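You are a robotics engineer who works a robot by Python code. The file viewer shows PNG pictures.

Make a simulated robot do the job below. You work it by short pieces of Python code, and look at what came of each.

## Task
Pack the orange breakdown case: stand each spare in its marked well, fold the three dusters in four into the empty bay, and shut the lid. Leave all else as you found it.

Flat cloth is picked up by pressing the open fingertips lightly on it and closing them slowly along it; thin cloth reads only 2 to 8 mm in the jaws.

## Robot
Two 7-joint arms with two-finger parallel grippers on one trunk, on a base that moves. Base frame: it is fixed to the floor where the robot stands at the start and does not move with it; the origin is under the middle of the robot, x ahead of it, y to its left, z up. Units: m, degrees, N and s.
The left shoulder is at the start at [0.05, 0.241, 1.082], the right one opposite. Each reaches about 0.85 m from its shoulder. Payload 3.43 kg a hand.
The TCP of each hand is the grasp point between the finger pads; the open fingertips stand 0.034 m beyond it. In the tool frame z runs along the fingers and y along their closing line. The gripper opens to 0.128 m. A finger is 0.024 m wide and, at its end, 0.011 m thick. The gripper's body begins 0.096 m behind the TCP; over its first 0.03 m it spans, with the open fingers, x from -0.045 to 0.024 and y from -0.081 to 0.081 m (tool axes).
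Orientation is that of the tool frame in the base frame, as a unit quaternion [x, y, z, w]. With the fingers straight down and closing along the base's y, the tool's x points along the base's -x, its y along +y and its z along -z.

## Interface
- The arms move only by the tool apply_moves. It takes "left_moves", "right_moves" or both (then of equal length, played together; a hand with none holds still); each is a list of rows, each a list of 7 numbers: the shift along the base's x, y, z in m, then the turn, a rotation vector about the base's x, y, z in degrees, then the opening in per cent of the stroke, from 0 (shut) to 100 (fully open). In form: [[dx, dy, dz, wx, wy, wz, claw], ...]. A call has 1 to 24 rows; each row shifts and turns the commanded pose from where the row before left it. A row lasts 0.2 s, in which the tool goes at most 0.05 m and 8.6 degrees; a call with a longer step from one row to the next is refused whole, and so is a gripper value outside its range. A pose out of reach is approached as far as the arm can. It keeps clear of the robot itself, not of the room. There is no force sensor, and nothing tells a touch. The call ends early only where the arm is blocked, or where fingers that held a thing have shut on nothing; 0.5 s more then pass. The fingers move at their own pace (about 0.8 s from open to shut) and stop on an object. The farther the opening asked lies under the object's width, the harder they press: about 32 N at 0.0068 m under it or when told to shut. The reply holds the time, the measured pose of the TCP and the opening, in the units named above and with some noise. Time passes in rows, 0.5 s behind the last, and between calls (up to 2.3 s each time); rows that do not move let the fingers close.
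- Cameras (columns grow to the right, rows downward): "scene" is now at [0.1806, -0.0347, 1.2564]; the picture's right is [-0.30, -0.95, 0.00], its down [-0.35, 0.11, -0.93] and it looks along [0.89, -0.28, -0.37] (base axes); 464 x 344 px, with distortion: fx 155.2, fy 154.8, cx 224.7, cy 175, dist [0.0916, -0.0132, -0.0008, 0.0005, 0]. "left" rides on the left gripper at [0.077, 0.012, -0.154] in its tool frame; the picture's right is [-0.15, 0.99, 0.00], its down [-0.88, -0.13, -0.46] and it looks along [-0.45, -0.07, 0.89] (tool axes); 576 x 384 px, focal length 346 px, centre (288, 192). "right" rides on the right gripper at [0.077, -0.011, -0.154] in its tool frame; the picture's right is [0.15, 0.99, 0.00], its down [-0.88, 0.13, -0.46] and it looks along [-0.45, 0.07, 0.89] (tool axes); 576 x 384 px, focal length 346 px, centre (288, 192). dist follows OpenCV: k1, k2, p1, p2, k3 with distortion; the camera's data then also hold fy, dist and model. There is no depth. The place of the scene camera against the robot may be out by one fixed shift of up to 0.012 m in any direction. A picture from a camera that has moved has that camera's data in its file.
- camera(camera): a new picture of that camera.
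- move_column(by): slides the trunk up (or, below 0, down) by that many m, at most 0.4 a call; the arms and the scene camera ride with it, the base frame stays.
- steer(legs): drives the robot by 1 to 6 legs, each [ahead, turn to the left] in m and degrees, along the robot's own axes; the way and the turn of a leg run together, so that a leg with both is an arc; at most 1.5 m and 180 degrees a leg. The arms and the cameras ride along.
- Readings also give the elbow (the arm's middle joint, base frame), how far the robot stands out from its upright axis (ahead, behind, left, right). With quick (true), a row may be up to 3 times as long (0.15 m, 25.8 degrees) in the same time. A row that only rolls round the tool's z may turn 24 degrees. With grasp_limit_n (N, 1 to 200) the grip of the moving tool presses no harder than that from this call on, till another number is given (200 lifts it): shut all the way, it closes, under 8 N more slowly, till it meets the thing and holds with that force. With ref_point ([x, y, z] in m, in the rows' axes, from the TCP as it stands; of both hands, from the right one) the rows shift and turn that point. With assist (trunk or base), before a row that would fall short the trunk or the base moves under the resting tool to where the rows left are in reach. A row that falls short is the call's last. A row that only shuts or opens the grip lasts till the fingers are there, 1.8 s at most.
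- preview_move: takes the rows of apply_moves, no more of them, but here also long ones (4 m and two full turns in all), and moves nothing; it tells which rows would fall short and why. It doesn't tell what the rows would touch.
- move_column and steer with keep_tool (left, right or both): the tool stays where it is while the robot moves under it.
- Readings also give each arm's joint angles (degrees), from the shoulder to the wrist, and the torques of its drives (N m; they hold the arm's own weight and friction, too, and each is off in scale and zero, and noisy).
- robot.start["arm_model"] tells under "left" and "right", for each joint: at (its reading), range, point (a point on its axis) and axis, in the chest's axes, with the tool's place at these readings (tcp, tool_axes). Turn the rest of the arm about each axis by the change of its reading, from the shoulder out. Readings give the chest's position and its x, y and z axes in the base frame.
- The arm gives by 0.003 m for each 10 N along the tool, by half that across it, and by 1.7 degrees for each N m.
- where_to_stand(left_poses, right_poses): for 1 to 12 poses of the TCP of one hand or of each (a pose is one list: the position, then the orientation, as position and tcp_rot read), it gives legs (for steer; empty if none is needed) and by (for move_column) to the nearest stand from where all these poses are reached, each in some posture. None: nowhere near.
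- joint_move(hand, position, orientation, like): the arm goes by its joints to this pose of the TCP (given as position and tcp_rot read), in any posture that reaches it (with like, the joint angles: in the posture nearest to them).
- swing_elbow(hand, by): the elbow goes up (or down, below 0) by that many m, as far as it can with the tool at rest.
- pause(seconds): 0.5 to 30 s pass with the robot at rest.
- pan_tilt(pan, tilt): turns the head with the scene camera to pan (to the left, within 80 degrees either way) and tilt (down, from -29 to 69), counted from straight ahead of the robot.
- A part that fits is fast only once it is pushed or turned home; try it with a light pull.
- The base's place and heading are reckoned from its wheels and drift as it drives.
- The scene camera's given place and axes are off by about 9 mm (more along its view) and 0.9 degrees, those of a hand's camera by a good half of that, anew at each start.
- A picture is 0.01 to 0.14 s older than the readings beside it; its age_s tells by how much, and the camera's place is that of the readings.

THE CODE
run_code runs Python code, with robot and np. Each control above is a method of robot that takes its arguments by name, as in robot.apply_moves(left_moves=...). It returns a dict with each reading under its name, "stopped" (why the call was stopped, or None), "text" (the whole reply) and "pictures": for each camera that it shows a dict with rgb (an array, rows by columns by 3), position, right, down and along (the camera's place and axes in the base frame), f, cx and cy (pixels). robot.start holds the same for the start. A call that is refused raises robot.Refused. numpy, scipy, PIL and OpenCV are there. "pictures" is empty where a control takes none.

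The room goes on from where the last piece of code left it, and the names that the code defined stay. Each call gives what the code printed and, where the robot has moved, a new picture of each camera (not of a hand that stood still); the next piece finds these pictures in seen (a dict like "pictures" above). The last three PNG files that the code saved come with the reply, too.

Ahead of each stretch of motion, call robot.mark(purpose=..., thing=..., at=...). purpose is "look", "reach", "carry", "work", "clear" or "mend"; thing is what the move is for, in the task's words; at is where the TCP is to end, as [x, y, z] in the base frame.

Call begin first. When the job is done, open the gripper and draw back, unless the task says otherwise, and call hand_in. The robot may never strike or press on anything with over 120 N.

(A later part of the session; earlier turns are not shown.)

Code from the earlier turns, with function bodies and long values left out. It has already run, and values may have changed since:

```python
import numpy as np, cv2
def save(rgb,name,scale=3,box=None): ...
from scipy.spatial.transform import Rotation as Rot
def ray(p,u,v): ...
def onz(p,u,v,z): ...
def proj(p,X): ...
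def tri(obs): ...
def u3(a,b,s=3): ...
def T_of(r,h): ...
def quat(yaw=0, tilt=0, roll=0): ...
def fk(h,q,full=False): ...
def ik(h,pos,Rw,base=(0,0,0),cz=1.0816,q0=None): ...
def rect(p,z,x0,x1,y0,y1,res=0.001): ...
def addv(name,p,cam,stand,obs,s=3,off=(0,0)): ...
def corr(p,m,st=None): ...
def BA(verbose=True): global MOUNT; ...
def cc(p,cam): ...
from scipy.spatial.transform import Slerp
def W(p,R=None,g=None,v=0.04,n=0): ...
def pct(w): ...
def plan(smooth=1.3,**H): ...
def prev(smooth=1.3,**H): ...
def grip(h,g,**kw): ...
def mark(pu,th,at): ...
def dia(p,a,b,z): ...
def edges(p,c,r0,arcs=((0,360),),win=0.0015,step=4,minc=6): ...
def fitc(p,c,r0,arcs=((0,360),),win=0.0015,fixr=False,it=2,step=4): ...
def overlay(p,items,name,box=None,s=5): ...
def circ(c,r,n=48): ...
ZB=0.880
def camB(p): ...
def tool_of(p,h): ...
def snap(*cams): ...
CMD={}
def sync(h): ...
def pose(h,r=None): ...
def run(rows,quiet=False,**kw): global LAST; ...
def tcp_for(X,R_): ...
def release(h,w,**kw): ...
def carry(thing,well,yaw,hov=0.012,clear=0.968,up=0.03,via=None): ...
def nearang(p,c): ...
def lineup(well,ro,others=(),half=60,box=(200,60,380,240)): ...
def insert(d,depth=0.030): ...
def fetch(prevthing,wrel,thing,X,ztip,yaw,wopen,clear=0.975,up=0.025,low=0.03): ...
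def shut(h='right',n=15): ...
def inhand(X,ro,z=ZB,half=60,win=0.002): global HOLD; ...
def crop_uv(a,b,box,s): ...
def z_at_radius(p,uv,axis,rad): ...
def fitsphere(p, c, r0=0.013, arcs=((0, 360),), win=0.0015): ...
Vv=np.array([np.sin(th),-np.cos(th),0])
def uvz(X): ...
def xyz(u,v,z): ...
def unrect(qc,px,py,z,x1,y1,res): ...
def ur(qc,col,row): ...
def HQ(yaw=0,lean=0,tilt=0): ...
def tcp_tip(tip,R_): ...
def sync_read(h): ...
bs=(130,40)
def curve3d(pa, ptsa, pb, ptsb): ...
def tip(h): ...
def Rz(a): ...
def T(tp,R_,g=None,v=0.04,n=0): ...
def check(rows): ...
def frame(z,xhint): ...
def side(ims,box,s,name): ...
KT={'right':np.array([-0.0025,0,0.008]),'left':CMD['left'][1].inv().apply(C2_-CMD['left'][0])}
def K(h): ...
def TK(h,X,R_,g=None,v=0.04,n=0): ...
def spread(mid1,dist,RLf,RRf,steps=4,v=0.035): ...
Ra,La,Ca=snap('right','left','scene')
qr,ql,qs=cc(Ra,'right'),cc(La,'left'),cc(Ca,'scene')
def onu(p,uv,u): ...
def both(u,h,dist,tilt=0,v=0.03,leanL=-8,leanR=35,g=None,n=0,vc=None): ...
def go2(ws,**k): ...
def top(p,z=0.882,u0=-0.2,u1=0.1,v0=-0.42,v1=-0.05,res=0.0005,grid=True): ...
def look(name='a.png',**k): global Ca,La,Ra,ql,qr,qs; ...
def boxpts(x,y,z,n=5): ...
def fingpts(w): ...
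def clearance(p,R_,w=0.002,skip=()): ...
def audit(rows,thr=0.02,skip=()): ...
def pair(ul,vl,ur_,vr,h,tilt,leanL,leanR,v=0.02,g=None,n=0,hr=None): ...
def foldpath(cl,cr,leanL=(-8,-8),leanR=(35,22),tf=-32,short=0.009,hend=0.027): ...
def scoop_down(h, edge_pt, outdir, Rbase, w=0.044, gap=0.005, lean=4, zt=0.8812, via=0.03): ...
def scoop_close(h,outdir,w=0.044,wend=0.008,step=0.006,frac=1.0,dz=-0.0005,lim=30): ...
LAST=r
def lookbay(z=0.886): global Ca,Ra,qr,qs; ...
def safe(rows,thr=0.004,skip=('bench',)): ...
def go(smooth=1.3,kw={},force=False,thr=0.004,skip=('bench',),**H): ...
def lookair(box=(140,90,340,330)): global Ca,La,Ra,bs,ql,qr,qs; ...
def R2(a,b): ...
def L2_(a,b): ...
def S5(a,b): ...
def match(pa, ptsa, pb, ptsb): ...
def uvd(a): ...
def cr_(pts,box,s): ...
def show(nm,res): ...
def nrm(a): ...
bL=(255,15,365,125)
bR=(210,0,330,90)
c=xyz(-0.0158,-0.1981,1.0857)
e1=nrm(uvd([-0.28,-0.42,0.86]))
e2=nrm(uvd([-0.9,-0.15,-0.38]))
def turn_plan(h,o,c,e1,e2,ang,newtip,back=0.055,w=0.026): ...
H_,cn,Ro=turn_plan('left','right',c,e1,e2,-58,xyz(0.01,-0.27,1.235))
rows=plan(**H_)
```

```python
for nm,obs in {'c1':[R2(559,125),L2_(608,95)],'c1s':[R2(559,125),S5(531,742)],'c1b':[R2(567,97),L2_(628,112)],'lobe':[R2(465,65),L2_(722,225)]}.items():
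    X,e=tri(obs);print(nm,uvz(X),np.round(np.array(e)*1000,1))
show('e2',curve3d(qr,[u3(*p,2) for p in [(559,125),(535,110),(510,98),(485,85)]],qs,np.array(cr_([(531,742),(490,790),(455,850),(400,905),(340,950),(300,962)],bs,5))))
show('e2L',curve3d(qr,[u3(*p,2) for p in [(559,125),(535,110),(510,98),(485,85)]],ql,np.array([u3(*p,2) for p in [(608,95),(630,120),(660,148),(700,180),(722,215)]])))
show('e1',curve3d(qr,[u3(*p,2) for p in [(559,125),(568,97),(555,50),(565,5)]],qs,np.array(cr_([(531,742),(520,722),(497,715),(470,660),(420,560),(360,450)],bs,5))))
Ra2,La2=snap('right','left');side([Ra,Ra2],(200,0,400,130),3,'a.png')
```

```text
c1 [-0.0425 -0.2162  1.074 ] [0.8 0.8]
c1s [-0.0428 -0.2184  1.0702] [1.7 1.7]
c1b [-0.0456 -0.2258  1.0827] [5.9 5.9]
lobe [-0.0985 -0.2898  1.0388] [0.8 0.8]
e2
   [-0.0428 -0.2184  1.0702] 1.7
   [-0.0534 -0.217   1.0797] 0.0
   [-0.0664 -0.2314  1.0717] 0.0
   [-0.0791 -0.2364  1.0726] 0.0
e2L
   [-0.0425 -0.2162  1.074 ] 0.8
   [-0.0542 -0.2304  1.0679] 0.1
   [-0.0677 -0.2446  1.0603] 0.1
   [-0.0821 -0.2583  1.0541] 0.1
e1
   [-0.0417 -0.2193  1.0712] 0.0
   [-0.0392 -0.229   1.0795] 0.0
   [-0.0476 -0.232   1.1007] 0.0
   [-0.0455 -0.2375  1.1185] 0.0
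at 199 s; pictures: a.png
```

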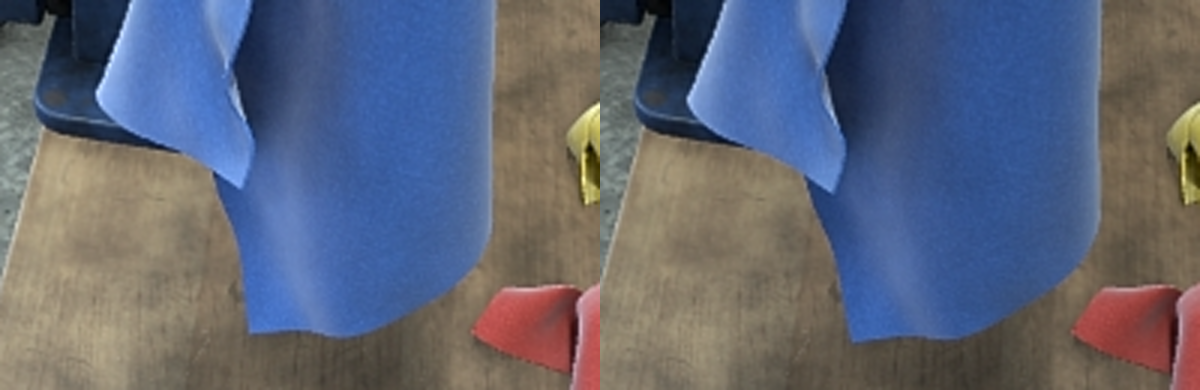

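```python
def chain(**H):
    out={}
    for h,ps in H.items():
        p,R_=CMD[h];rows=[]
        for w in ps:
            p2=p if w['p'] is None else w['p'];R2_=R_ if w['R'] is None else w['R']
            rows.append([*map(float,p2-p),*map(float,(R2_*R_.inv()).as_rotvec(degrees=True)),10.0]);p,R_=p2,R2_
        out[h+'_moves']=rows
    return robot.preview_move(**out)['text']
KT['right']=np.array([-0.0135,0,0.013])
FD=dict(al=78,N=(-0.187,-0.075),sg=1)
def fa():
    al=np.radians(FD['al']);return uvd([np.sin(al),-np.cos(al),0]),FD['sg']*uvd([np.cos(al),np.sin(al),0])
def fp(s,t,h): a,f=fa();return xyz(*FD['N'],ZB+h)+a*s+f*t
def fR(h,lean,tilt): return Rz(-FD['al'])*HQ(90 if h=='left' else -90,-lean if h=='left' else lean,tilt*FD['sg'])
def fpair(t,h,tilt=0,lean=(8,8),s=(0.2395,0.0005),v=0.03,g=None,n=0,tl=None):
    return TK('left',fp(s[0],t if tl is None else tl,h),fR('left',lean[0],tilt),g,v,n),TK('right',fp(s[1],t,h),fR('right',lean[1],tilt),g,v,n)
def sandR(phi,inc,side=-1):
    p_,i_=np.radians([phi,inc]);z=uvd([np.cos(p_)*np.cos(i_),-np.sin(p_)*np.cos(i_),-np.sin(i_)]);return frame(z,side*uvd([np.sin(p_),np.cos(p_),0]))
for sg in (1,-1):
  for al in (70,80):
    FD.update(sg=sg,al=al)
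    pre=(TK('left',xyz(-0.03,-0.34,1.16),HQ(90,-8)),TK('right',xyz(-0.03,-0.11,1.16),HQ(-90,8)))
    ws=[pre,fpair(0.06,0.28),fpair(0.06,0.24),fpair(-0.08,0.118),fpair(0,0.09,-16),fpair(0.05,0.03,-32)]
    print(sg,al,chain(left=[w[0] for w in ws],right=[w[1] for w in ws]))
for phi in (45,60,75):
  for inc in (20,35):
    for sd in (-1,1):
        R_=sandR(phi,inc,sd);print(phi,inc,sd,chain(right=[T(xyz(-0.2,-0.03,1.0),HQ(-140,20,20)),T(xyz(-0.175,-0.085,0.882),R_)]))
```

```text
1 70 left hand would fall short: row 2, 3, 6 (row 2: the arm would meet the robot's body; short by 0.02 m and 6.0 degrees; no clear posture reaches the last pose from here; with assist the robot looks for a place from which the rows are in reach)
1 80 left hand would fall short: row 2, 3, 4, 5, 6 (row 2: the arm would meet the robot's body; short by 0.054 m and 15.0 degrees; no clear posture reaches the last pose from here; with assist the robot looks for a place from which the rows are in reach)
right hand would fall short: row 5, 6 (row 5: joint 4 at its end (1 is at the shoulder); short by 0.017 m and 3.0 degrees; another posture of the arm reaches the last pose; with assist the robot looks for a place from which the rows are in reach)
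-1 70 every row is in reach
-1 80 left hand would fall short: row 4 (row 4: the arm would meet the robot's body; short by 0.067 m and 0.0 degrees; another posture of the arm reaches the last pose; with assist the robot looks for a place from which the rows are in reach)
45 20 -1 right hand would fall short: row 1, 2 (row 1: joint 4 at its end (1 is at the shoulder); short by 0.092 m and 22.0 degrees; no clear posture reaches the last pose from here; it does with the base -0.1 m ahead and 0.0 to the left; it does with the tool turned by [4.0, 3.0, 14.0] degrees about the base axes; with assist the robot looks for a place from which the rows are in reach)
45 20 1 right hand would fall short: row 1, 2 (row 1: joint 4 at its end (1 is at the shoulder); short by 0.092 m and 22.0 degrees; another posture of the arm reaches the last pose; with assist the robot looks for a place from which the rows are in reach)
45 35 -1 right hand would fall short: row 1, 2 (row 1: joint 4 at its end (1 is at the shoulder); short by 0.092 m and 22.0 degrees; no clear posture reaches the last pose from here; it does with the base -0.1 m ahead and 0.0 to the left; it does with the tool turned by [13.0, 11.0, 25.0] degrees about the base axes; with assist the robot looks for a place from which the rows are in reach)
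45 35 1 right hand would fall short: row 1, 2 (row 1: joint 4 at its end (1 is at the shoulder); short by 0.092 m and 22.0 degrees; no clear posture reaches the last pose from here; it does with the base -0.1 m ahead and 0.0 to the left; it does with the tool turned by [19.0, -23.0, 0.0] degrees about the base axes; with assist the robot looks for a place from which the rows are in reach)
60 20 -1 right hand would fall short: row 1, 2 (row 1: joint 4 at its end (1 is at the shoulder); short by 0.092 m and 22.0 degrees; another posture of the arm reaches the last pose; with assist the robot looks for a place from which the rows are in reach)
60 20 1 right hand would fall short: row 1, 2 (row 1: joint 4 at its end (1 is at the shoulder); short by 0.092 m and 22.0 degrees; another posture of the arm reaches the last pose; with assist the robot looks for a place from which the rows are in reach)
60 35 -1 right hand would fall short: row 1, 2 (row 1: joint 4 at its end (1 is at the shoulder); short by 0.092 m and 22.0 degrees; the last pose is in reach with the trunk moved by -0.35 m; with assist the robot looks for a place from which the rows are in reach)
60 35 1 right hand would fall short: row 1, 2 (row 1: joint 4 at its end (1 is at the shoulder); short by 0.092 m and 22.0 degrees; the last pose is in reach with the trunk moved by -0.35 m; with assist the robot looks for a place from which the rows are in reach)
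75 20 -1 right hand would fall short: row 1, 2 (row 1: joint 4 at its end (1 is at the shoulder); short by 0.092 m and 22.0 degrees; another posture of the arm reaches the last pose; with assist the robot looks for a place from which the rows are in reach)
75 20 1 right hand would fall short: row 1, 2 (row 1: joint 4 at its end (1 is at the shoulder); short by 0.092 m and 22.0 degrees; another posture of the arm reaches the last pose; with assist the robot looks for a place from which the rows are in reach)
75 35 -1 right hand would fall short: row 1, 2 (row 1: joint 4 at its end (1 is at the shoulder); short by 0.092 m and 22.0 degrees; another posture of the arm reaches the last pose; with assist the robot looks for a place from which the rows are in reach)
75 35 1 right hand would fall short: row 1, 2 (row 1: joint 4 at its end (1 is at the shoulder); short by 0.092 m and 22.0 degrees; another posture of the arm reaches the last pose; with assist the robot looks for a place from which the rows are in reach)
at 199 s; pictures: scene
```

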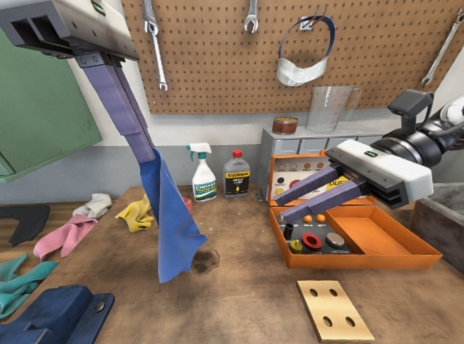

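```python
B0=np.array([0.2045,0.3204,0]);TH0=-5.02
def base_after(ahead,turn,dz=0):
    t=np.radians(turn);loc=np.array([ahead,0,0]) if abs(t)<1e-6 else np.array([np.sin(t),1-np.cos(t),0])*ahead/t
    return B0+Rz(TH0).apply(loc)+[0,0,dz],TH0+turn
def virt(ws,b):
    Bn,th=b;Rr_=Rz(TH0-th);return [dict(w,p=B0+Rr_.apply(w['p']-Bn),R=Rr_*w['R']) for w in ws]
def short_txt(t): return t.replace('; with assist the robot looks for a place from which the rows are in reach','').replace('hand would fall short','').replace('(1 is at the shoulder)','').replace('\n',' | ')[:330]
for ah,tn in ((-0.12,0),(-0.10,-15),(-0.08,-28),(-0.12,-25)):
  b=base_after(ah,tn)
  for sg in (1,-1):
   for al in (70,80):
    FD.update(sg=sg,al=al)
    pre=(TK('left',xyz(-0.06,-0.30,1.16),Rz(-25)*HQ(90,-12)),TK('right',xyz(-0.14,-0.09,1.16),Rz(-25)*HQ(-90,12)))
    ws=[pre,fpair(0.06,0.28,lean=(12,12)),fpair(0.06,0.24,lean=(12,12)),fpair(-0.08,0.118,lean=(12,12)),fpair(0,0.09,-16,lean=(12,12)),fpair(0.05,0.03,-32,lean=(12,12))]
    print(ah,tn,sg,al,short_txt(chain(left=virt([w[0] for w in ws],b),right=virt([w[1] for w in ws],b))))
```

```text
-0.12 0 1 70 left : row 2, 3, 4, 5, 6 (row 2: the arm is stretched; short by 0.128 m and 25.0 degrees; no clear posture reaches the last pose from here)
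-0.12 0 1 80 left : row 2, 3, 4, 5, 6 (row 2: the arm is stretched; short by 0.16 m and 33.0 degrees; no clear posture reaches the last pose from here)
-0.12 0 -1 70 left : row 2, 3, 4, 5 (row 2: joint 6 at its end ; short by 0.035 m and 15.0 degrees; another posture of the arm reaches the last pose)
-0.12 0 -1 80 left : row 2, 3, 4, 5, 6 (row 2: joint 6 at its end ; short by 0.072 m and 27.0 degrees; another posture of the arm reaches the last pose)
-0.1 -15 1 70 left : row 2, 3, 5, 6 (row 2: joint 6 at its end ; short by 0.044 m and 9.0 degrees; no clear posture reaches the last pose from here; it does with the base 0.2 m ahead and 0.0 to the left)
-0.1 -15 1 80 left : row 2, 3, 4, 5, 6 (row 2: joint 6 at its end ; short by 0.073 m and 16.0 degrees; no clear posture reaches the last pose from here; it does with the base 0.2 m ahead and 0.0 to the left)
-0.1 -15 -1 70 left : row 4 (row 4: joint 4 at its end ; short by 0.043 m and 0.0 degrees; another posture of the arm reaches the last pose)
-0.1 -15 -1 80 left : row 4 (row 4: joint 4 at its end ; short by 0.121 m and 0.0 degrees; another posture of the arm reaches the last pose)
-0.08 -28 1 70 left : row 6 (row 6: joint 6 at its end ; short by 0.027 m and 5.0 degrees; no clear posture reaches the last pose from here; it does with the base 0.1 m ahead and 0.0 to the left; it does with the tool turned by [-19.0, -22.0, 5.0] degrees about the base axes)
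-0.08 -28 1 80 left : row 6 (row 6: the arm is stretched; short by 0.049 m and 10.0 degrees; no clear posture reaches the last pose from here; it does with the base 0.2 m ahead and 0.0 to the left; it does with the tool turned by [-7.0, -28.0, -7.0] degrees about the base axes)
-0.08 -28 -1 70 right : row 6 (row 6: the arm would meet the robot's body; short by 0.01 m and 2.0 degrees; no clear posture reaches the last pose from here; it does with the base -0.1 m ahead and 0.0 to the left; it does with the tool turned by [10.0, 11.0, 3.0] degrees about the base axes)
-0.08 -28 -1 80 right : row 6 (row 6: the arm would meet the robot's body; short by 0.021 m and 4.0 degrees; no clear posture reaches the last pose from here; it does with the tool turned by [12.0, 9.0, 3.0] degrees about the base axes)
-0.12 -25 1 70 left : row 2, 3, 6 (row 2: joint 6 at its end ; short by 0.022 m and 4.0 degrees; no clear posture reaches the last pose from here; it does with the base 0.2 m ahead and 0.0 to the left)
-0.12 -25 1 80 left : row 2, 3, 4, 5, 6 (row 2: joint 3, 6 at its end ; short by 0.05 m and 11.0 degrees; no clear posture reaches the last pose from here; it does with the base 0.2 m ahead and 0.0 to the left)
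-0.12 -25 -1 70 every row is in reach
-0.12 -25 -1 80 left : row 4 (row 4: joint 4 at its end ; short by 0.059 m and 0.0 degrees; another posture of the arm reaches the last pose) | right : row 6 (row 6: the arm would meet the robot's body; short by 0.011 m and 2.0 degrees; no clear posture reaches the last pose from here; it does with the tool turned by [12.0, 9.0, 3.0] degrees ab
at 199 s; pictures: scene
```

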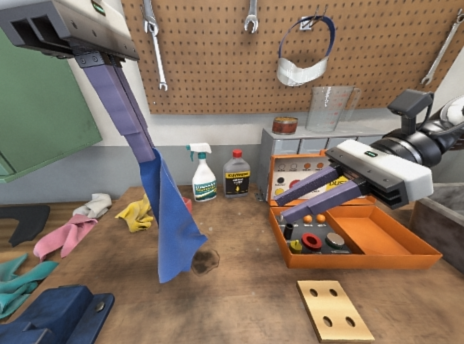

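```python
for ah,tn in ((0,0),(-0.06,0),(-0.06,-12),(-0.09,-15),(-0.1,-22)):
  b=base_after(ah,tn)
  for al in (45,52):
    FD.update(sg=1,al=al,N=(-0.183,-0.065))
    pre=(TK('left',xyz(-0.03,-0.30,1.18),Rz(-20)*HQ(90,-12)),TK('right',xyz(-0.1,-0.09,1.18),Rz(-20)*HQ(-90,12)))
    ws=[pre,fpair(0.06,0.28,lean=(10,10)),fpair(0.06,0.24,lean=(10,10)),fpair(-0.08,0.118,lean=(10,10)),fpair(0,0.09,-16,lean=(10,10)),fpair(0.05,0.03,-32,lean=(10,10))]
    Rs=sandR(70,30);zs=Rs.apply([0,0,1]);ts=xyz(-0.174,-0.08,0.882)
    wr=[w[1] for w in ws]+[T(xyz(-0.17,0.0,0.96),Slerp([0,1],Rot.concatenate([ws[-1][1]['R'],Rs]))(0.5)),T(ts-0.05*zs,Rs),T(ts,Rs)]
    wl=[w[0] for w in ws]+[T(xyz(0.0,-0.3,1.05),HQ(60,-10))]*3
    print(ah,tn,al,short_txt(chain(left=virt(wl,b),right=virt(wr,b))))
```

```text
0 0 45 left : row 6 (row 6: the arm would meet the robot's body; short by 0.012 m and 2.0 degrees; another posture of the arm reaches the last pose) | right : row 4, 7, 8, 9 (row 4: the arm would meet the robot's body; short by 0.006 m and 0.0 degrees; another posture of the arm reaches the last pose)
0 0 52 left : row 6, 7 (row 6: the arm would meet the robot's body; short by 0.033 m and 7.0 degrees; another posture of the arm reaches the last pose) | right : row 7, 8, 9 (row 7: joint 4 at its end ; short by 0.029 m and 22.0 degrees; another posture of the arm reaches the last pose)
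-0.06 0 45 left : row 6, 7 (row 6: the arm is stretched; short by 0.046 m and 9.0 degrees; another posture of the arm reaches the last pose)
-0.06 0 52 left : row 2, 6, 7 (row 2: the arm would meet the robot's body; short by 0.014 m and 3.0 degrees; another posture of the arm reaches the last pose)
-0.06 -12 45 left : row 6 (row 6: joint 6 at its end ; short by 0.009 m and 2.0 degrees; another posture of the arm reaches the last pose)
-0.06 -12 52 left : row 6, 7 (row 6: the arm is stretched; short by 0.027 m and 5.0 degrees; another posture of the arm reaches the last pose)
-0.09 -15 45 left : row 6 (row 6: joint 6 at its end ; short by 0.021 m and 4.0 degrees; another posture of the arm reaches the last pose)
-0.09 -15 52 left : row 6, 7 (row 6: the arm is stretched; short by 0.039 m and 8.0 degrees; another posture of the arm reaches the last pose)
-0.1 -22 45 left : row 6 (row 6: joint 6 at its end ; short by 0.007 m and 1.0 degrees; another posture of the arm reaches the last pose)
-0.1 -22 52 left : row 6, 7 (row 6: the arm is stretched; short by 0.024 m and 5.0 degrees; another posture of the arm reaches the last pose)
at 199 s; pictures: scene
```

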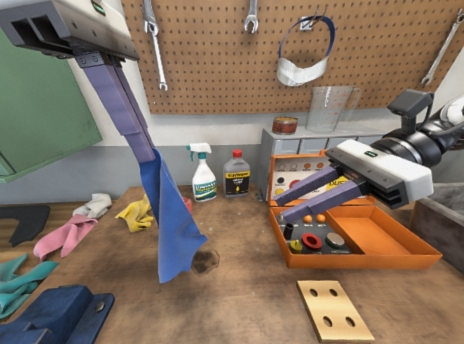

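```python
for ah,tn in ((-0.05,-10),(-0.06,-16),(-0.07,-20)):
  b=base_after(ah,tn)
  for al,tf,ll in ((47,-26,10),(47,-30,20),(52,-26,20)):
    FD.update(sg=1,al=al,N=(-0.183,-0.065))
    pre=(TK('left',xyz(-0.03,-0.30,1.18),Rz(-20)*HQ(90,-12)),TK('right',xyz(-0.1,-0.09,1.18),Rz(-20)*HQ(-90,12)))
    ws=[pre,fpair(0.06,0.28,lean=(10,10)),fpair(0.06,0.24,lean=(10,10)),fpair(-0.08,0.118,lean=(10,10)),fpair(0,0.09,-16,lean=(ll,10)),fpair(0.05,0.03,tf,lean=(ll,10)),fpair(0.08,0.055,tf,lean=(ll,10))]
    Rs=sandR(70,30);zs=Rs.apply([0,0,1]);ts=xyz(-0.174,-0.08,0.882)
    wr=[w[1] for w in ws]+[T(xyz(-0.17,0.0,0.96),Slerp([0,1],Rot.concatenate([ws[-1][1]['R'],Rs]))(0.5)),T(ts-0.05*zs,Rs),T(ts,Rs)]
    wr+=[T(xyz(-0.06,-0.15,1.05),HQ(-130,25,10)),T(xyz(0,0.05,1.22),HQ(-100,23,10)),T(xyz(0.03,0.29,1.2),HQ(-90,23,20)),T(xyz(0.18,0.29,1.0),HQ(-90,23,25)),T(xyz(0.05,0.29,0.9),HQ(-90,23,25))]
    wl=[w[0] for w in ws]+[T(xyz(0.0,-0.3,1.05),HQ(60,-10))]*3+[T(xyz(0.09,-0.34,0.882),HQ(90,0,20))]*2+[T(xyz(0.17,-0.45,0.882),HQ(90,0,30))]*3
    print(ah,tn,al,tf,ll,short_txt(chain(left=virt(wl,b),right=virt(wr,b))))
```

```text
-0.05 -10 47 -26 10 left : row 7 (row 7: the arm is stretched; short by 0.032 m and 0.0 degrees; another posture of the arm reaches the last pose) | right : row 14, 15 (row 14: the arm is stretched; short by 0.15 m and 3.0 degrees; another posture of the arm reaches the last pose)
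-0.05 -10 47 -30 20 left : row 6, 7, 8 (row 6: joint 6 at its end ; short by 0.019 m and 3.0 degrees; another posture of the arm reaches the last pose) | right : row 14, 15 (row 14: the arm is stretched; short by 0.15 m and 3.0 degrees; another posture of the arm reaches the last pose)
-0.05 -10 52 -26 20 left : row 6, 7, 8 (row 6: the arm is stretched; short by 0.027 m and 3.0 degrees; another posture of the arm reaches the last pose) | right : row 14, 15 (row 14: the arm is stretched; short by 0.15 m and 3.0 degrees; another posture of the arm reaches the last pose)
-0.06 -16 47 -26 10 left : row 7 (row 7: the arm is stretched; short by 0.009 m and 0.0 degrees; another posture of the arm reaches the last pose) | right : row 13, 14, 15 (row 13: joint 4 at its end ; short by 0.04 m and 3.0 degrees; another posture of the arm reaches the last pose)
-0.06 -16 47 -30 20 left : row 6, 7 (row 6: joint 6 at its end ; short by 0.006 m and 1.0 degrees; another posture of the arm reaches the last pose) | right : row 13, 14, 15 (row 13: joint 4 at its end ; short by 0.04 m and 3.0 degrees; another posture of the arm reaches the last pose)
-0.06 -16 52 -26 20 left : row 6, 7, 8 (row 6: the arm is stretched; short by 0.012 m and 1.0 degrees; another posture of the arm reaches the last pose) | right : row 13, 14, 15 (row 13: the arm is stretched; short by 0.04 m and 3.0 degrees; another posture of the arm reaches the last pose)
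-0.07 -20 47 -26 10 right : row 13, 14, 15 (row 13: the arm is stretched; short by 0.11 m and 8.0 degrees; another posture of the arm reaches the last pose)
-0.07 -20 47 -30 20 left : row 7 (row 7: joint 6 at its end ; short by 0.04 m and 0.0 degrees; another posture of the arm reaches the last pose) | right : row 13, 14, 15 (row 13: the arm is stretched; short by 0.11 m and 8.0 degrees; another posture of the arm reaches the last pose)
-0.07 -20 52 -26 20 left : row 6, 7 (row 6: the arm is stretched; short by 0.005 m and 1.0 degrees; another posture of the arm reaches the last pose) | right : row 13, 14, 15 (row 13: joint 4 at its end ; short by 0.11 m and 8.0 degrees; another posture of the arm reaches the last pose)
at 199 s; pictures: scene
```

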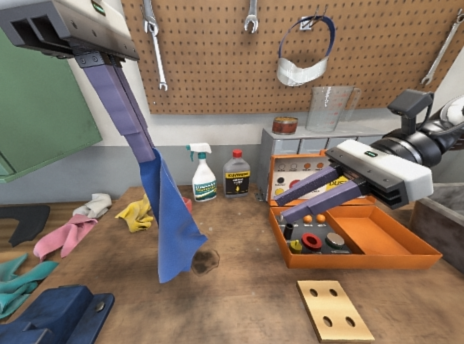

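```python
def test(ah,tn,al,tf,ll,phi,inc,vc=-0.065,dz=0):
    b=base_after(ah,tn,dz)
    FD.update(sg=1,al=al,N=(-0.183,vc))
    pre=(TK('left',xyz(-0.03,-0.30,1.18),Rz(-20)*HQ(90,-12)),TK('right',xyz(-0.1,-0.09,1.18),Rz(-20)*HQ(-90,12)))
    ws=[pre,fpair(0.06,0.28,lean=(10,10)),fpair(0.06,0.24,lean=(10,10)),fpair(-0.08,0.118,-5,lean=(10,10)),fpair(0,0.09,-16,lean=(ll,10)),fpair(0.05,0.03,tf,lean=(ll,10)),fpair(0.075,0.05,tf+6,lean=(ll,10))]
    Rs=sandR(phi,inc);zs=Rs.apply([0,0,1]);ts=xyz(-0.174,vc-0.015,0.882)
    wr=[w[1] for w in ws]+[T(xyz(-0.15,vc+0.07,0.95),Slerp([0,1],Rot.concatenate([ws[-1][1]['R'],Rs]))(0.6)),T(ts-0.05*zs,Rs),T(ts,Rs)]
    wr+=[T(xyz(-0.06,-0.15,1.05),HQ(-130,25,10)),T(xyz(0.03,0.05,1.22),HQ(-150,10,25)),T(xyz(0.09,0.24,1.2),HQ(-180,0,25)),T(xyz(0.095,0.38,1.0),HQ(-180,0,25)),T(xyz(0.095,0.25,0.9),HQ(-180,-22,25))]
    wl=[w[0] for w in ws]+[T(xyz(0.0,-0.3,1.05),HQ(60,-10))]*3+[T(xyz(0.09,-0.34,0.882),HQ(90,0,20))]*2+[T(xyz(0.17,-0.45,0.882),HQ(90,0,30))]*3
    print(ah,tn,al,tf,ll,phi,inc,short_txt(chain(left=virt(wl,b),right=virt(wr,b))))
for ah,tn in ((0,0),(-0.02,-8),(-0.02,-14),(-0.03,-20)):
    for al,phi,inc in ((45,70,30),(48,80,35)):
        test(ah,tn,al,-26,10,phi,inc)
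```

```text
0 0 45 -26 10 70 30 right : row 8, 9, 10, 11 (row 8: joint 4 at its end ; short by 0.031 m and 35.0 degrees; another posture of the arm reaches the last pose)
0 0 48 -26 10 80 35 left : row 6 (row 6: the arm would meet the robot's body; short by 0.005 m and 1.0 degrees; another posture of the arm reaches the last pose) | right : row 8, 9, 11 (row 8: joint 4 at its end ; short by 0.02 m and 24.0 degrees; another posture of the arm reaches the last pose)
-0.02 -8 45 -26 10 70 30 every row is in reach
-0.02 -8 48 -26 10 80 35 every row is in reach
-0.02 -14 45 -26 10 70 30 every row is in reach
-0.02 -14 48 -26 10 80 35 every row is in reach
-0.03 -20 45 -26 10 70 30 every row is in reach
-0.03 -20 48 -26 10 80 35 every row is in reach
at 199 s; pictures: scene
```

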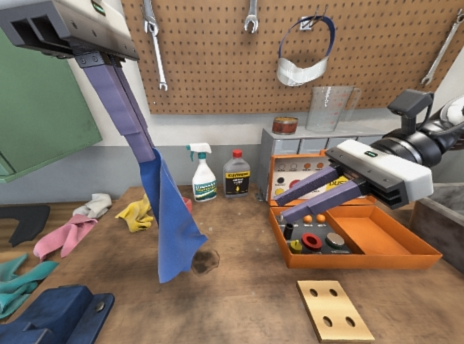

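```python
lookair((100,90,300,330))
c=xyz(-0.044,-0.217,1.073);e2=nrm(uvd([-0.5,-0.8,-0.33]));RR2=frame(e2,uvd([-0.05,-0.45,0.89]));e1=RR2.apply([1,0,0])
tg=c+0.0135*e1+0.021*e2
rows=plan(right=[T(tg-0.05*e2,RR2,pct(0.028)),T(tg,RR2)]);print(check(rows));audit(rows,0.05)
mark('reach','blue duster',tcp_tip(tg,RR2))
go(right=[T(tg-0.05*e2,RR2,pct(0.028))])
lookair((100,90,300,330));save(Ra['rgb'],'a.png',5,(190,70,400,230));save(La['rgb'],'b.png',5,(200,0,410,160))
```

```text
every row is in reach
right 7 {}
right t 200.5 N 6 [0.645  0.2728 1.1055] err [ 0.7  0.  -0.8] w 0.0277 q [86.4, 31.3, -85.3, 73.8, -23.7, 80.7, -73.2] cz 1.1911
at 201 s; pictures: scene, right, c.png, a.png, b.png
```

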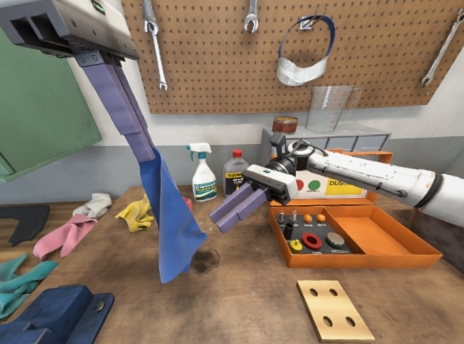

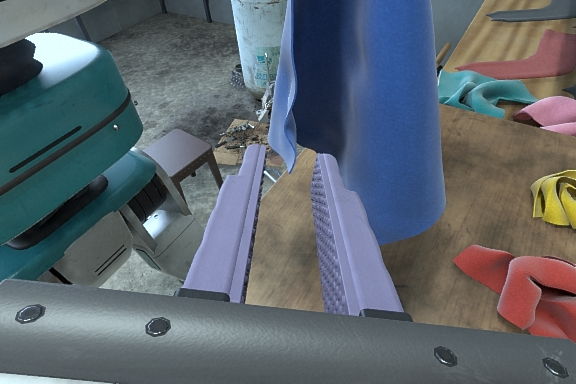

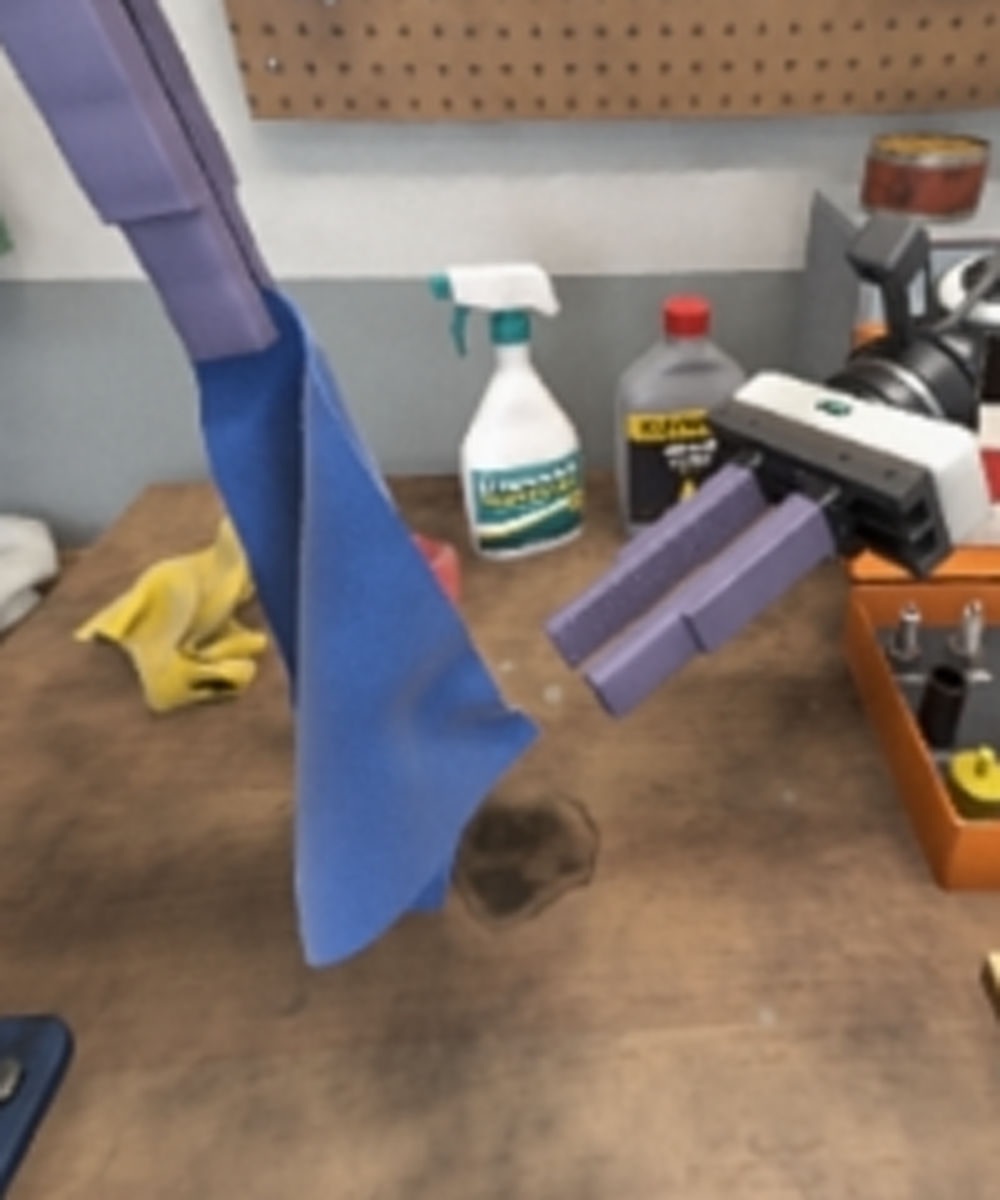

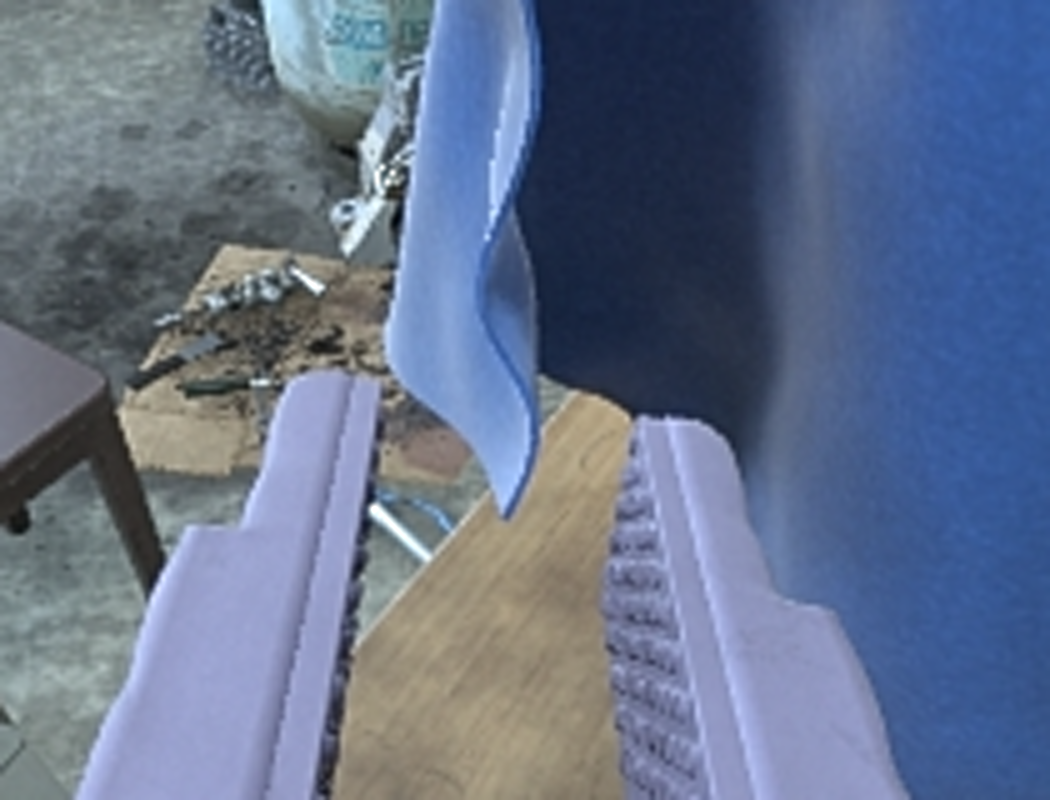

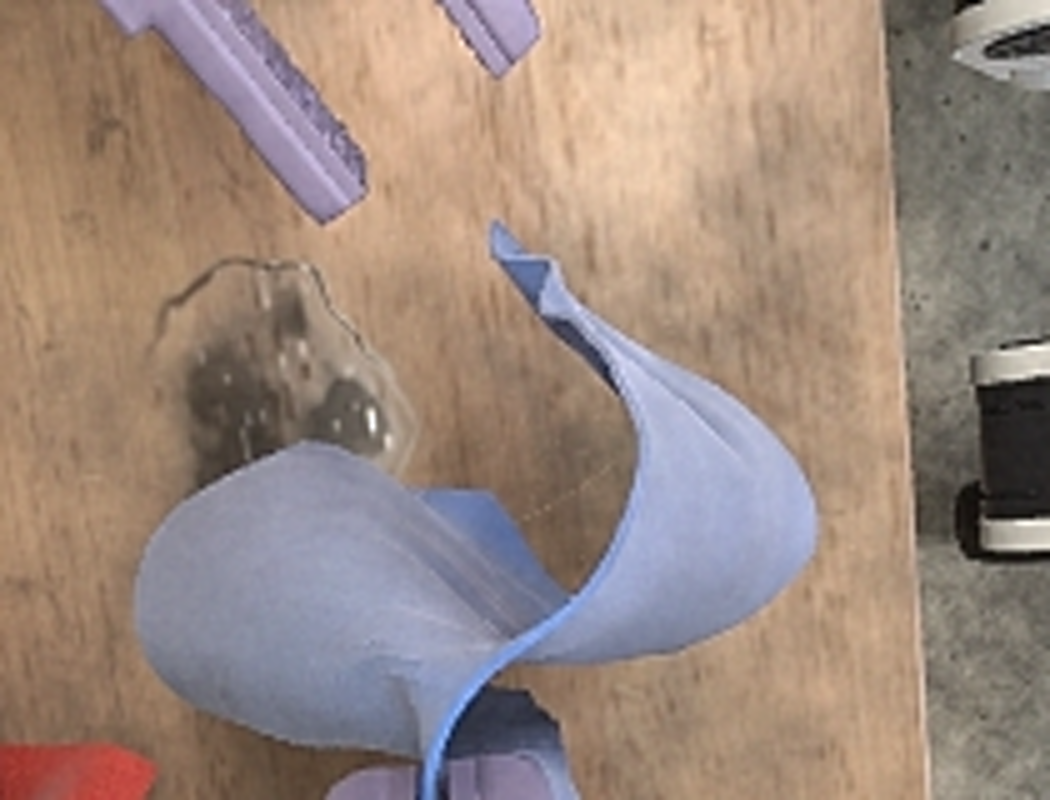

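```python
def take(h,X,R_,dy=0.0,d=(0.0135,0.021)):
    tg=X+R_.apply([d[0],dy,d[1]]);go(**{h:[T(tg,R_,v=0.02)]});r=shut(h,30)
    KT[h]=np.array([-d[0],0,0.034-d[1]]);return r
def spread(mid1,dist,al,lean=(10,10),steps=4,v=0.035):
    RLf,RRf=Rz(-al)*HQ(90,-lean[0]),Rz(-al)*HQ(-90,lean[1])
    a,b=K('left'),K('right');m0=(a+b)/2;d0=a-b;L0_=np.linalg.norm(d0);d0/=L0_;d1=Rz(-al).apply(-Vv)
    ax=np.cross(d0,d1);an=np.arctan2(np.linalg.norm(ax),d0@d1);ax/=np.linalg.norm(ax)
    sl=Slerp([0,1],Rot.concatenate([CMD['left'][1],RLf]));sr=Slerp([0,1],Rot.concatenate([CMD['right'][1],RRf]));wl=[];wr=[]
    for s_ in np.linspace(0,1,steps+1)[1:]:
        d=Rot.from_rotvec(ax*an*s_).apply(d0)*(L0_+(dist-L0_)*s_-0.008*np.sin(np.pi*s_));m=m0+(np.array(mid1)-m0)*s_
        wl.append(TK('left',m+d/2,sl(s_),v=v));wr.append(TK('right',m-d/2,sr(s_),v=v))
    return wl,wr
X,e=tri([(qr,*crop_uv(505,520,(190,70,400,230),5)),(ql,*crop_uv(495,220,(200,0,410,160),5))]);print(uvz(X),e)
take('right',X,RR2,dy=-0.001)
KT['left'][1]=0
wl,wr=spread(xyz(-0.025,-0.195,1.17),0.232,33)
rows=plan(left=wl,right=wr);print(check(rows));audit(rows,0.05)
mark('work','blue duster',wr[-1]['p'])
go(left=wl,right=wr)
lookair((100,60,340,340))
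```

```text
[-0.0374 -0.2129  1.074 ] [0.0014296452104545078, 0.0014296452104544694]
right t 201.9 N 4 [0.6287 0.31   1.09  ] err [ 0.2  0.1 -1. ] w 0.0277 q [84.6, 29.5, -85.6, 78.8, -25.4, 73.8, -71.8] cz 1.1911
right t 202.7 N 1 [0.6286 0.3101 1.09  ] err [ 0.1  0.2 -1. ] w 0.0019 q [84.6, 29.5, -85.6, 78.9, -25.5, 73.7, -71.7] cz 1.1911
every row is in reach
left 12 {}
right 12 {}
left t 205.7 N 12 [0.7    0.379  1.1855] err [ 0.4 -0.2  0.4] w 0.0019 q [130.8, 19.3, -116.3, 69.4, -41.1, 93.2, -80.4] cz 1.1914
right t 205.7 N 12 [0.569  0.2143 1.1847] err [ 0.3 -0.9 -0.4] w 0.0019 q [141.4, 30.4, -107.4, 106.1, -47.6, 80.2, 12.5] cz 1.1914
at 206 s; pictures: scene, right, left, a.png, b.png, c.png
```

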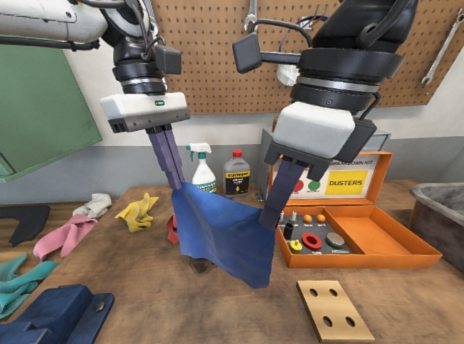

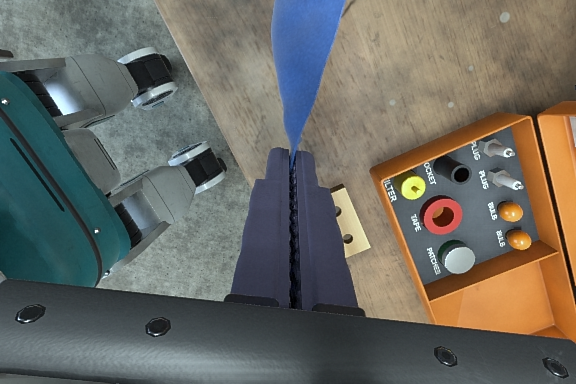

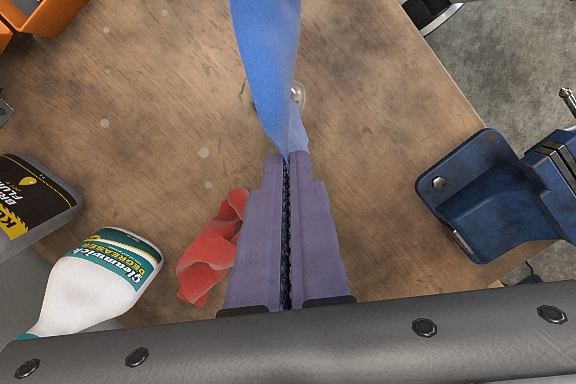

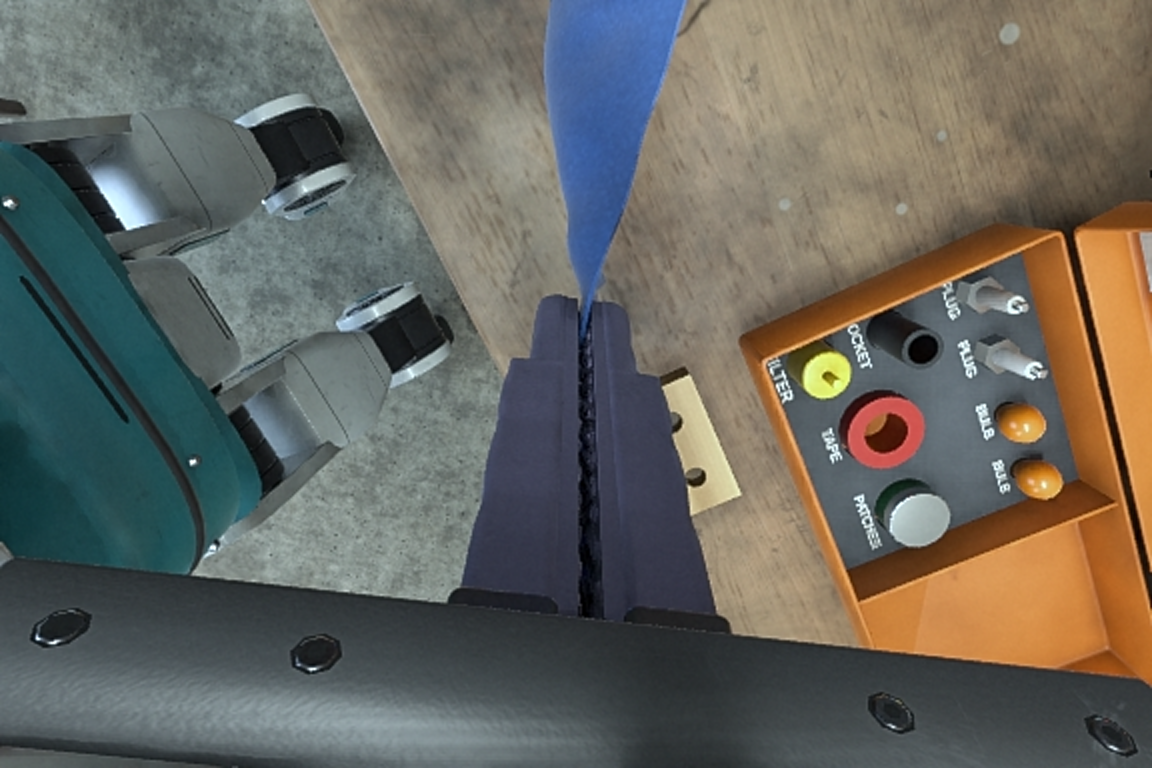

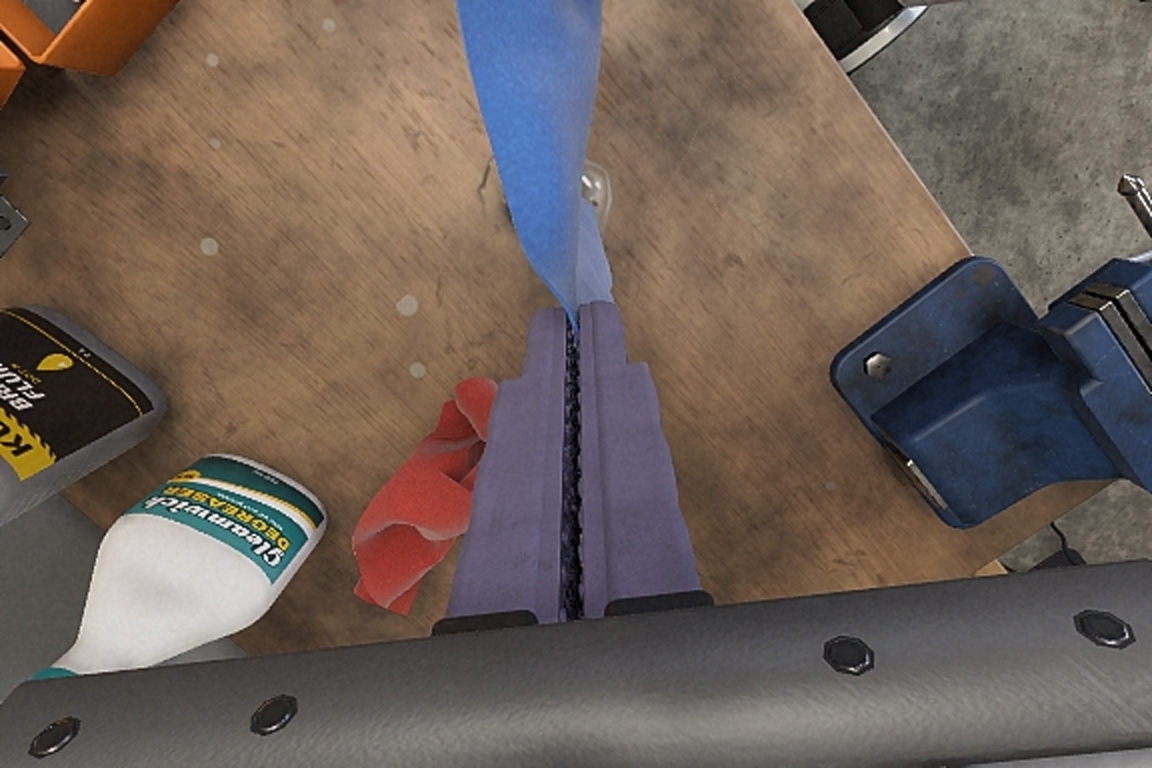

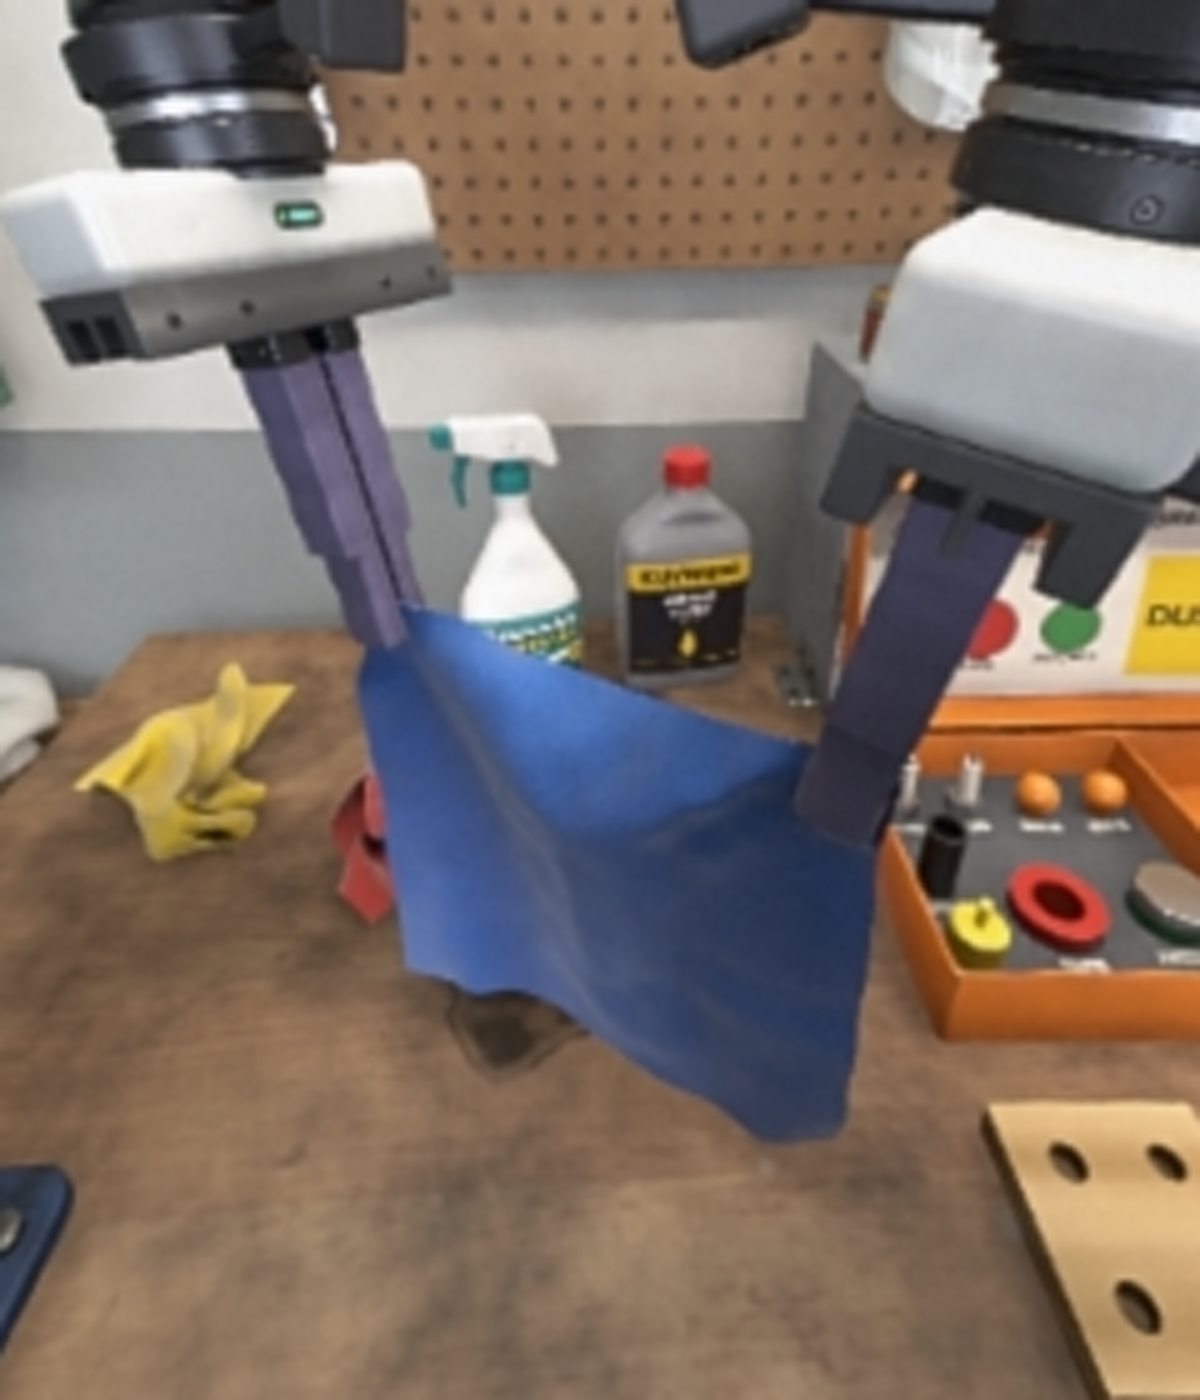

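```python
qr0,ql0=qr,ql
a0=LAST
r=robot.steer(legs=[[-0.02,-14]]);print(r['stopped'],r['text'][:900])
def ride(a0,r):
    A0=Rot.from_matrix(np.array(a0['chest axes']).T);A1=Rot.from_matrix(np.array(r['chest axes']).T);D=A1*A0.inv()
    for h in CMD:
        p,R_=CMD[h];CMD[h]=(np.array(r['chest position'])+D.apply(p-np.array(a0['chest position'])),D*R_)
        print(h,np.round((np.array(r[h+'_position'])-CMD[h][0])*1000,1),np.degrees((Rot.from_quat(r[h+'_tcp_rot'])*CMD[h][1].inv()).magnitude()))
ride(a0,r);LAST=r
lookair((60,60,300,340))
```

```text
None time_s: 208.3
left_position: [0.6792, 0.2631, 1.1866]
left_tcp_rot: [-0.319, 0.944, -0.029, -0.082]
left_grip_width: 0.0019
left_joint angles: [130.9, 19.3, -116.2, 69.2, -41.1, 93.3, -80.4]
left_joint torques: [16.83, -0.12, 3.93, -2.82, 0.29, 0.03, 0.08]
left_elbow: [0.556, 0.543, 1.38]
right_position: [0.5128, 0.1354, 1.1845]
right_tcp_rot: [0.944, 0.318, 0.081, -0.027]
right_grip_width: 0.0019
right_joint angles: [141.4, 30.2, -107.4, 106.1, -47.6, 80.1, 12.8]
right_joint torques: [8.43, 0.23, 4.7, -3.58, 0.0, -0.28, 0.1]
right_elbow: [0.277, -0.109, 1.405]
trunk travel left (down, up): [-0.363, 0.038]
robot x, y, heading: [0.1831, 0.325, -18.9]
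stands out: [0.57, 0.28, 0.4, 0.44]
chest position: [0.184, 0.3247, 1.1914]
chest axes: [[0.9464, -0.3231, 0.0001], [0.3231, 0.9464, 0.0002], [-0.0002, -0.0002, 1.0]]
head pan, tilt: [-2.9, 30.0]
left [ 0.5 -0.8  1.4] 0.25910508478723526
right [ 0.4 -0.4 -0.7] 0.4027899268808775
at 208 s; pictures: scene, right, left, a.png, b.png, c.png
```

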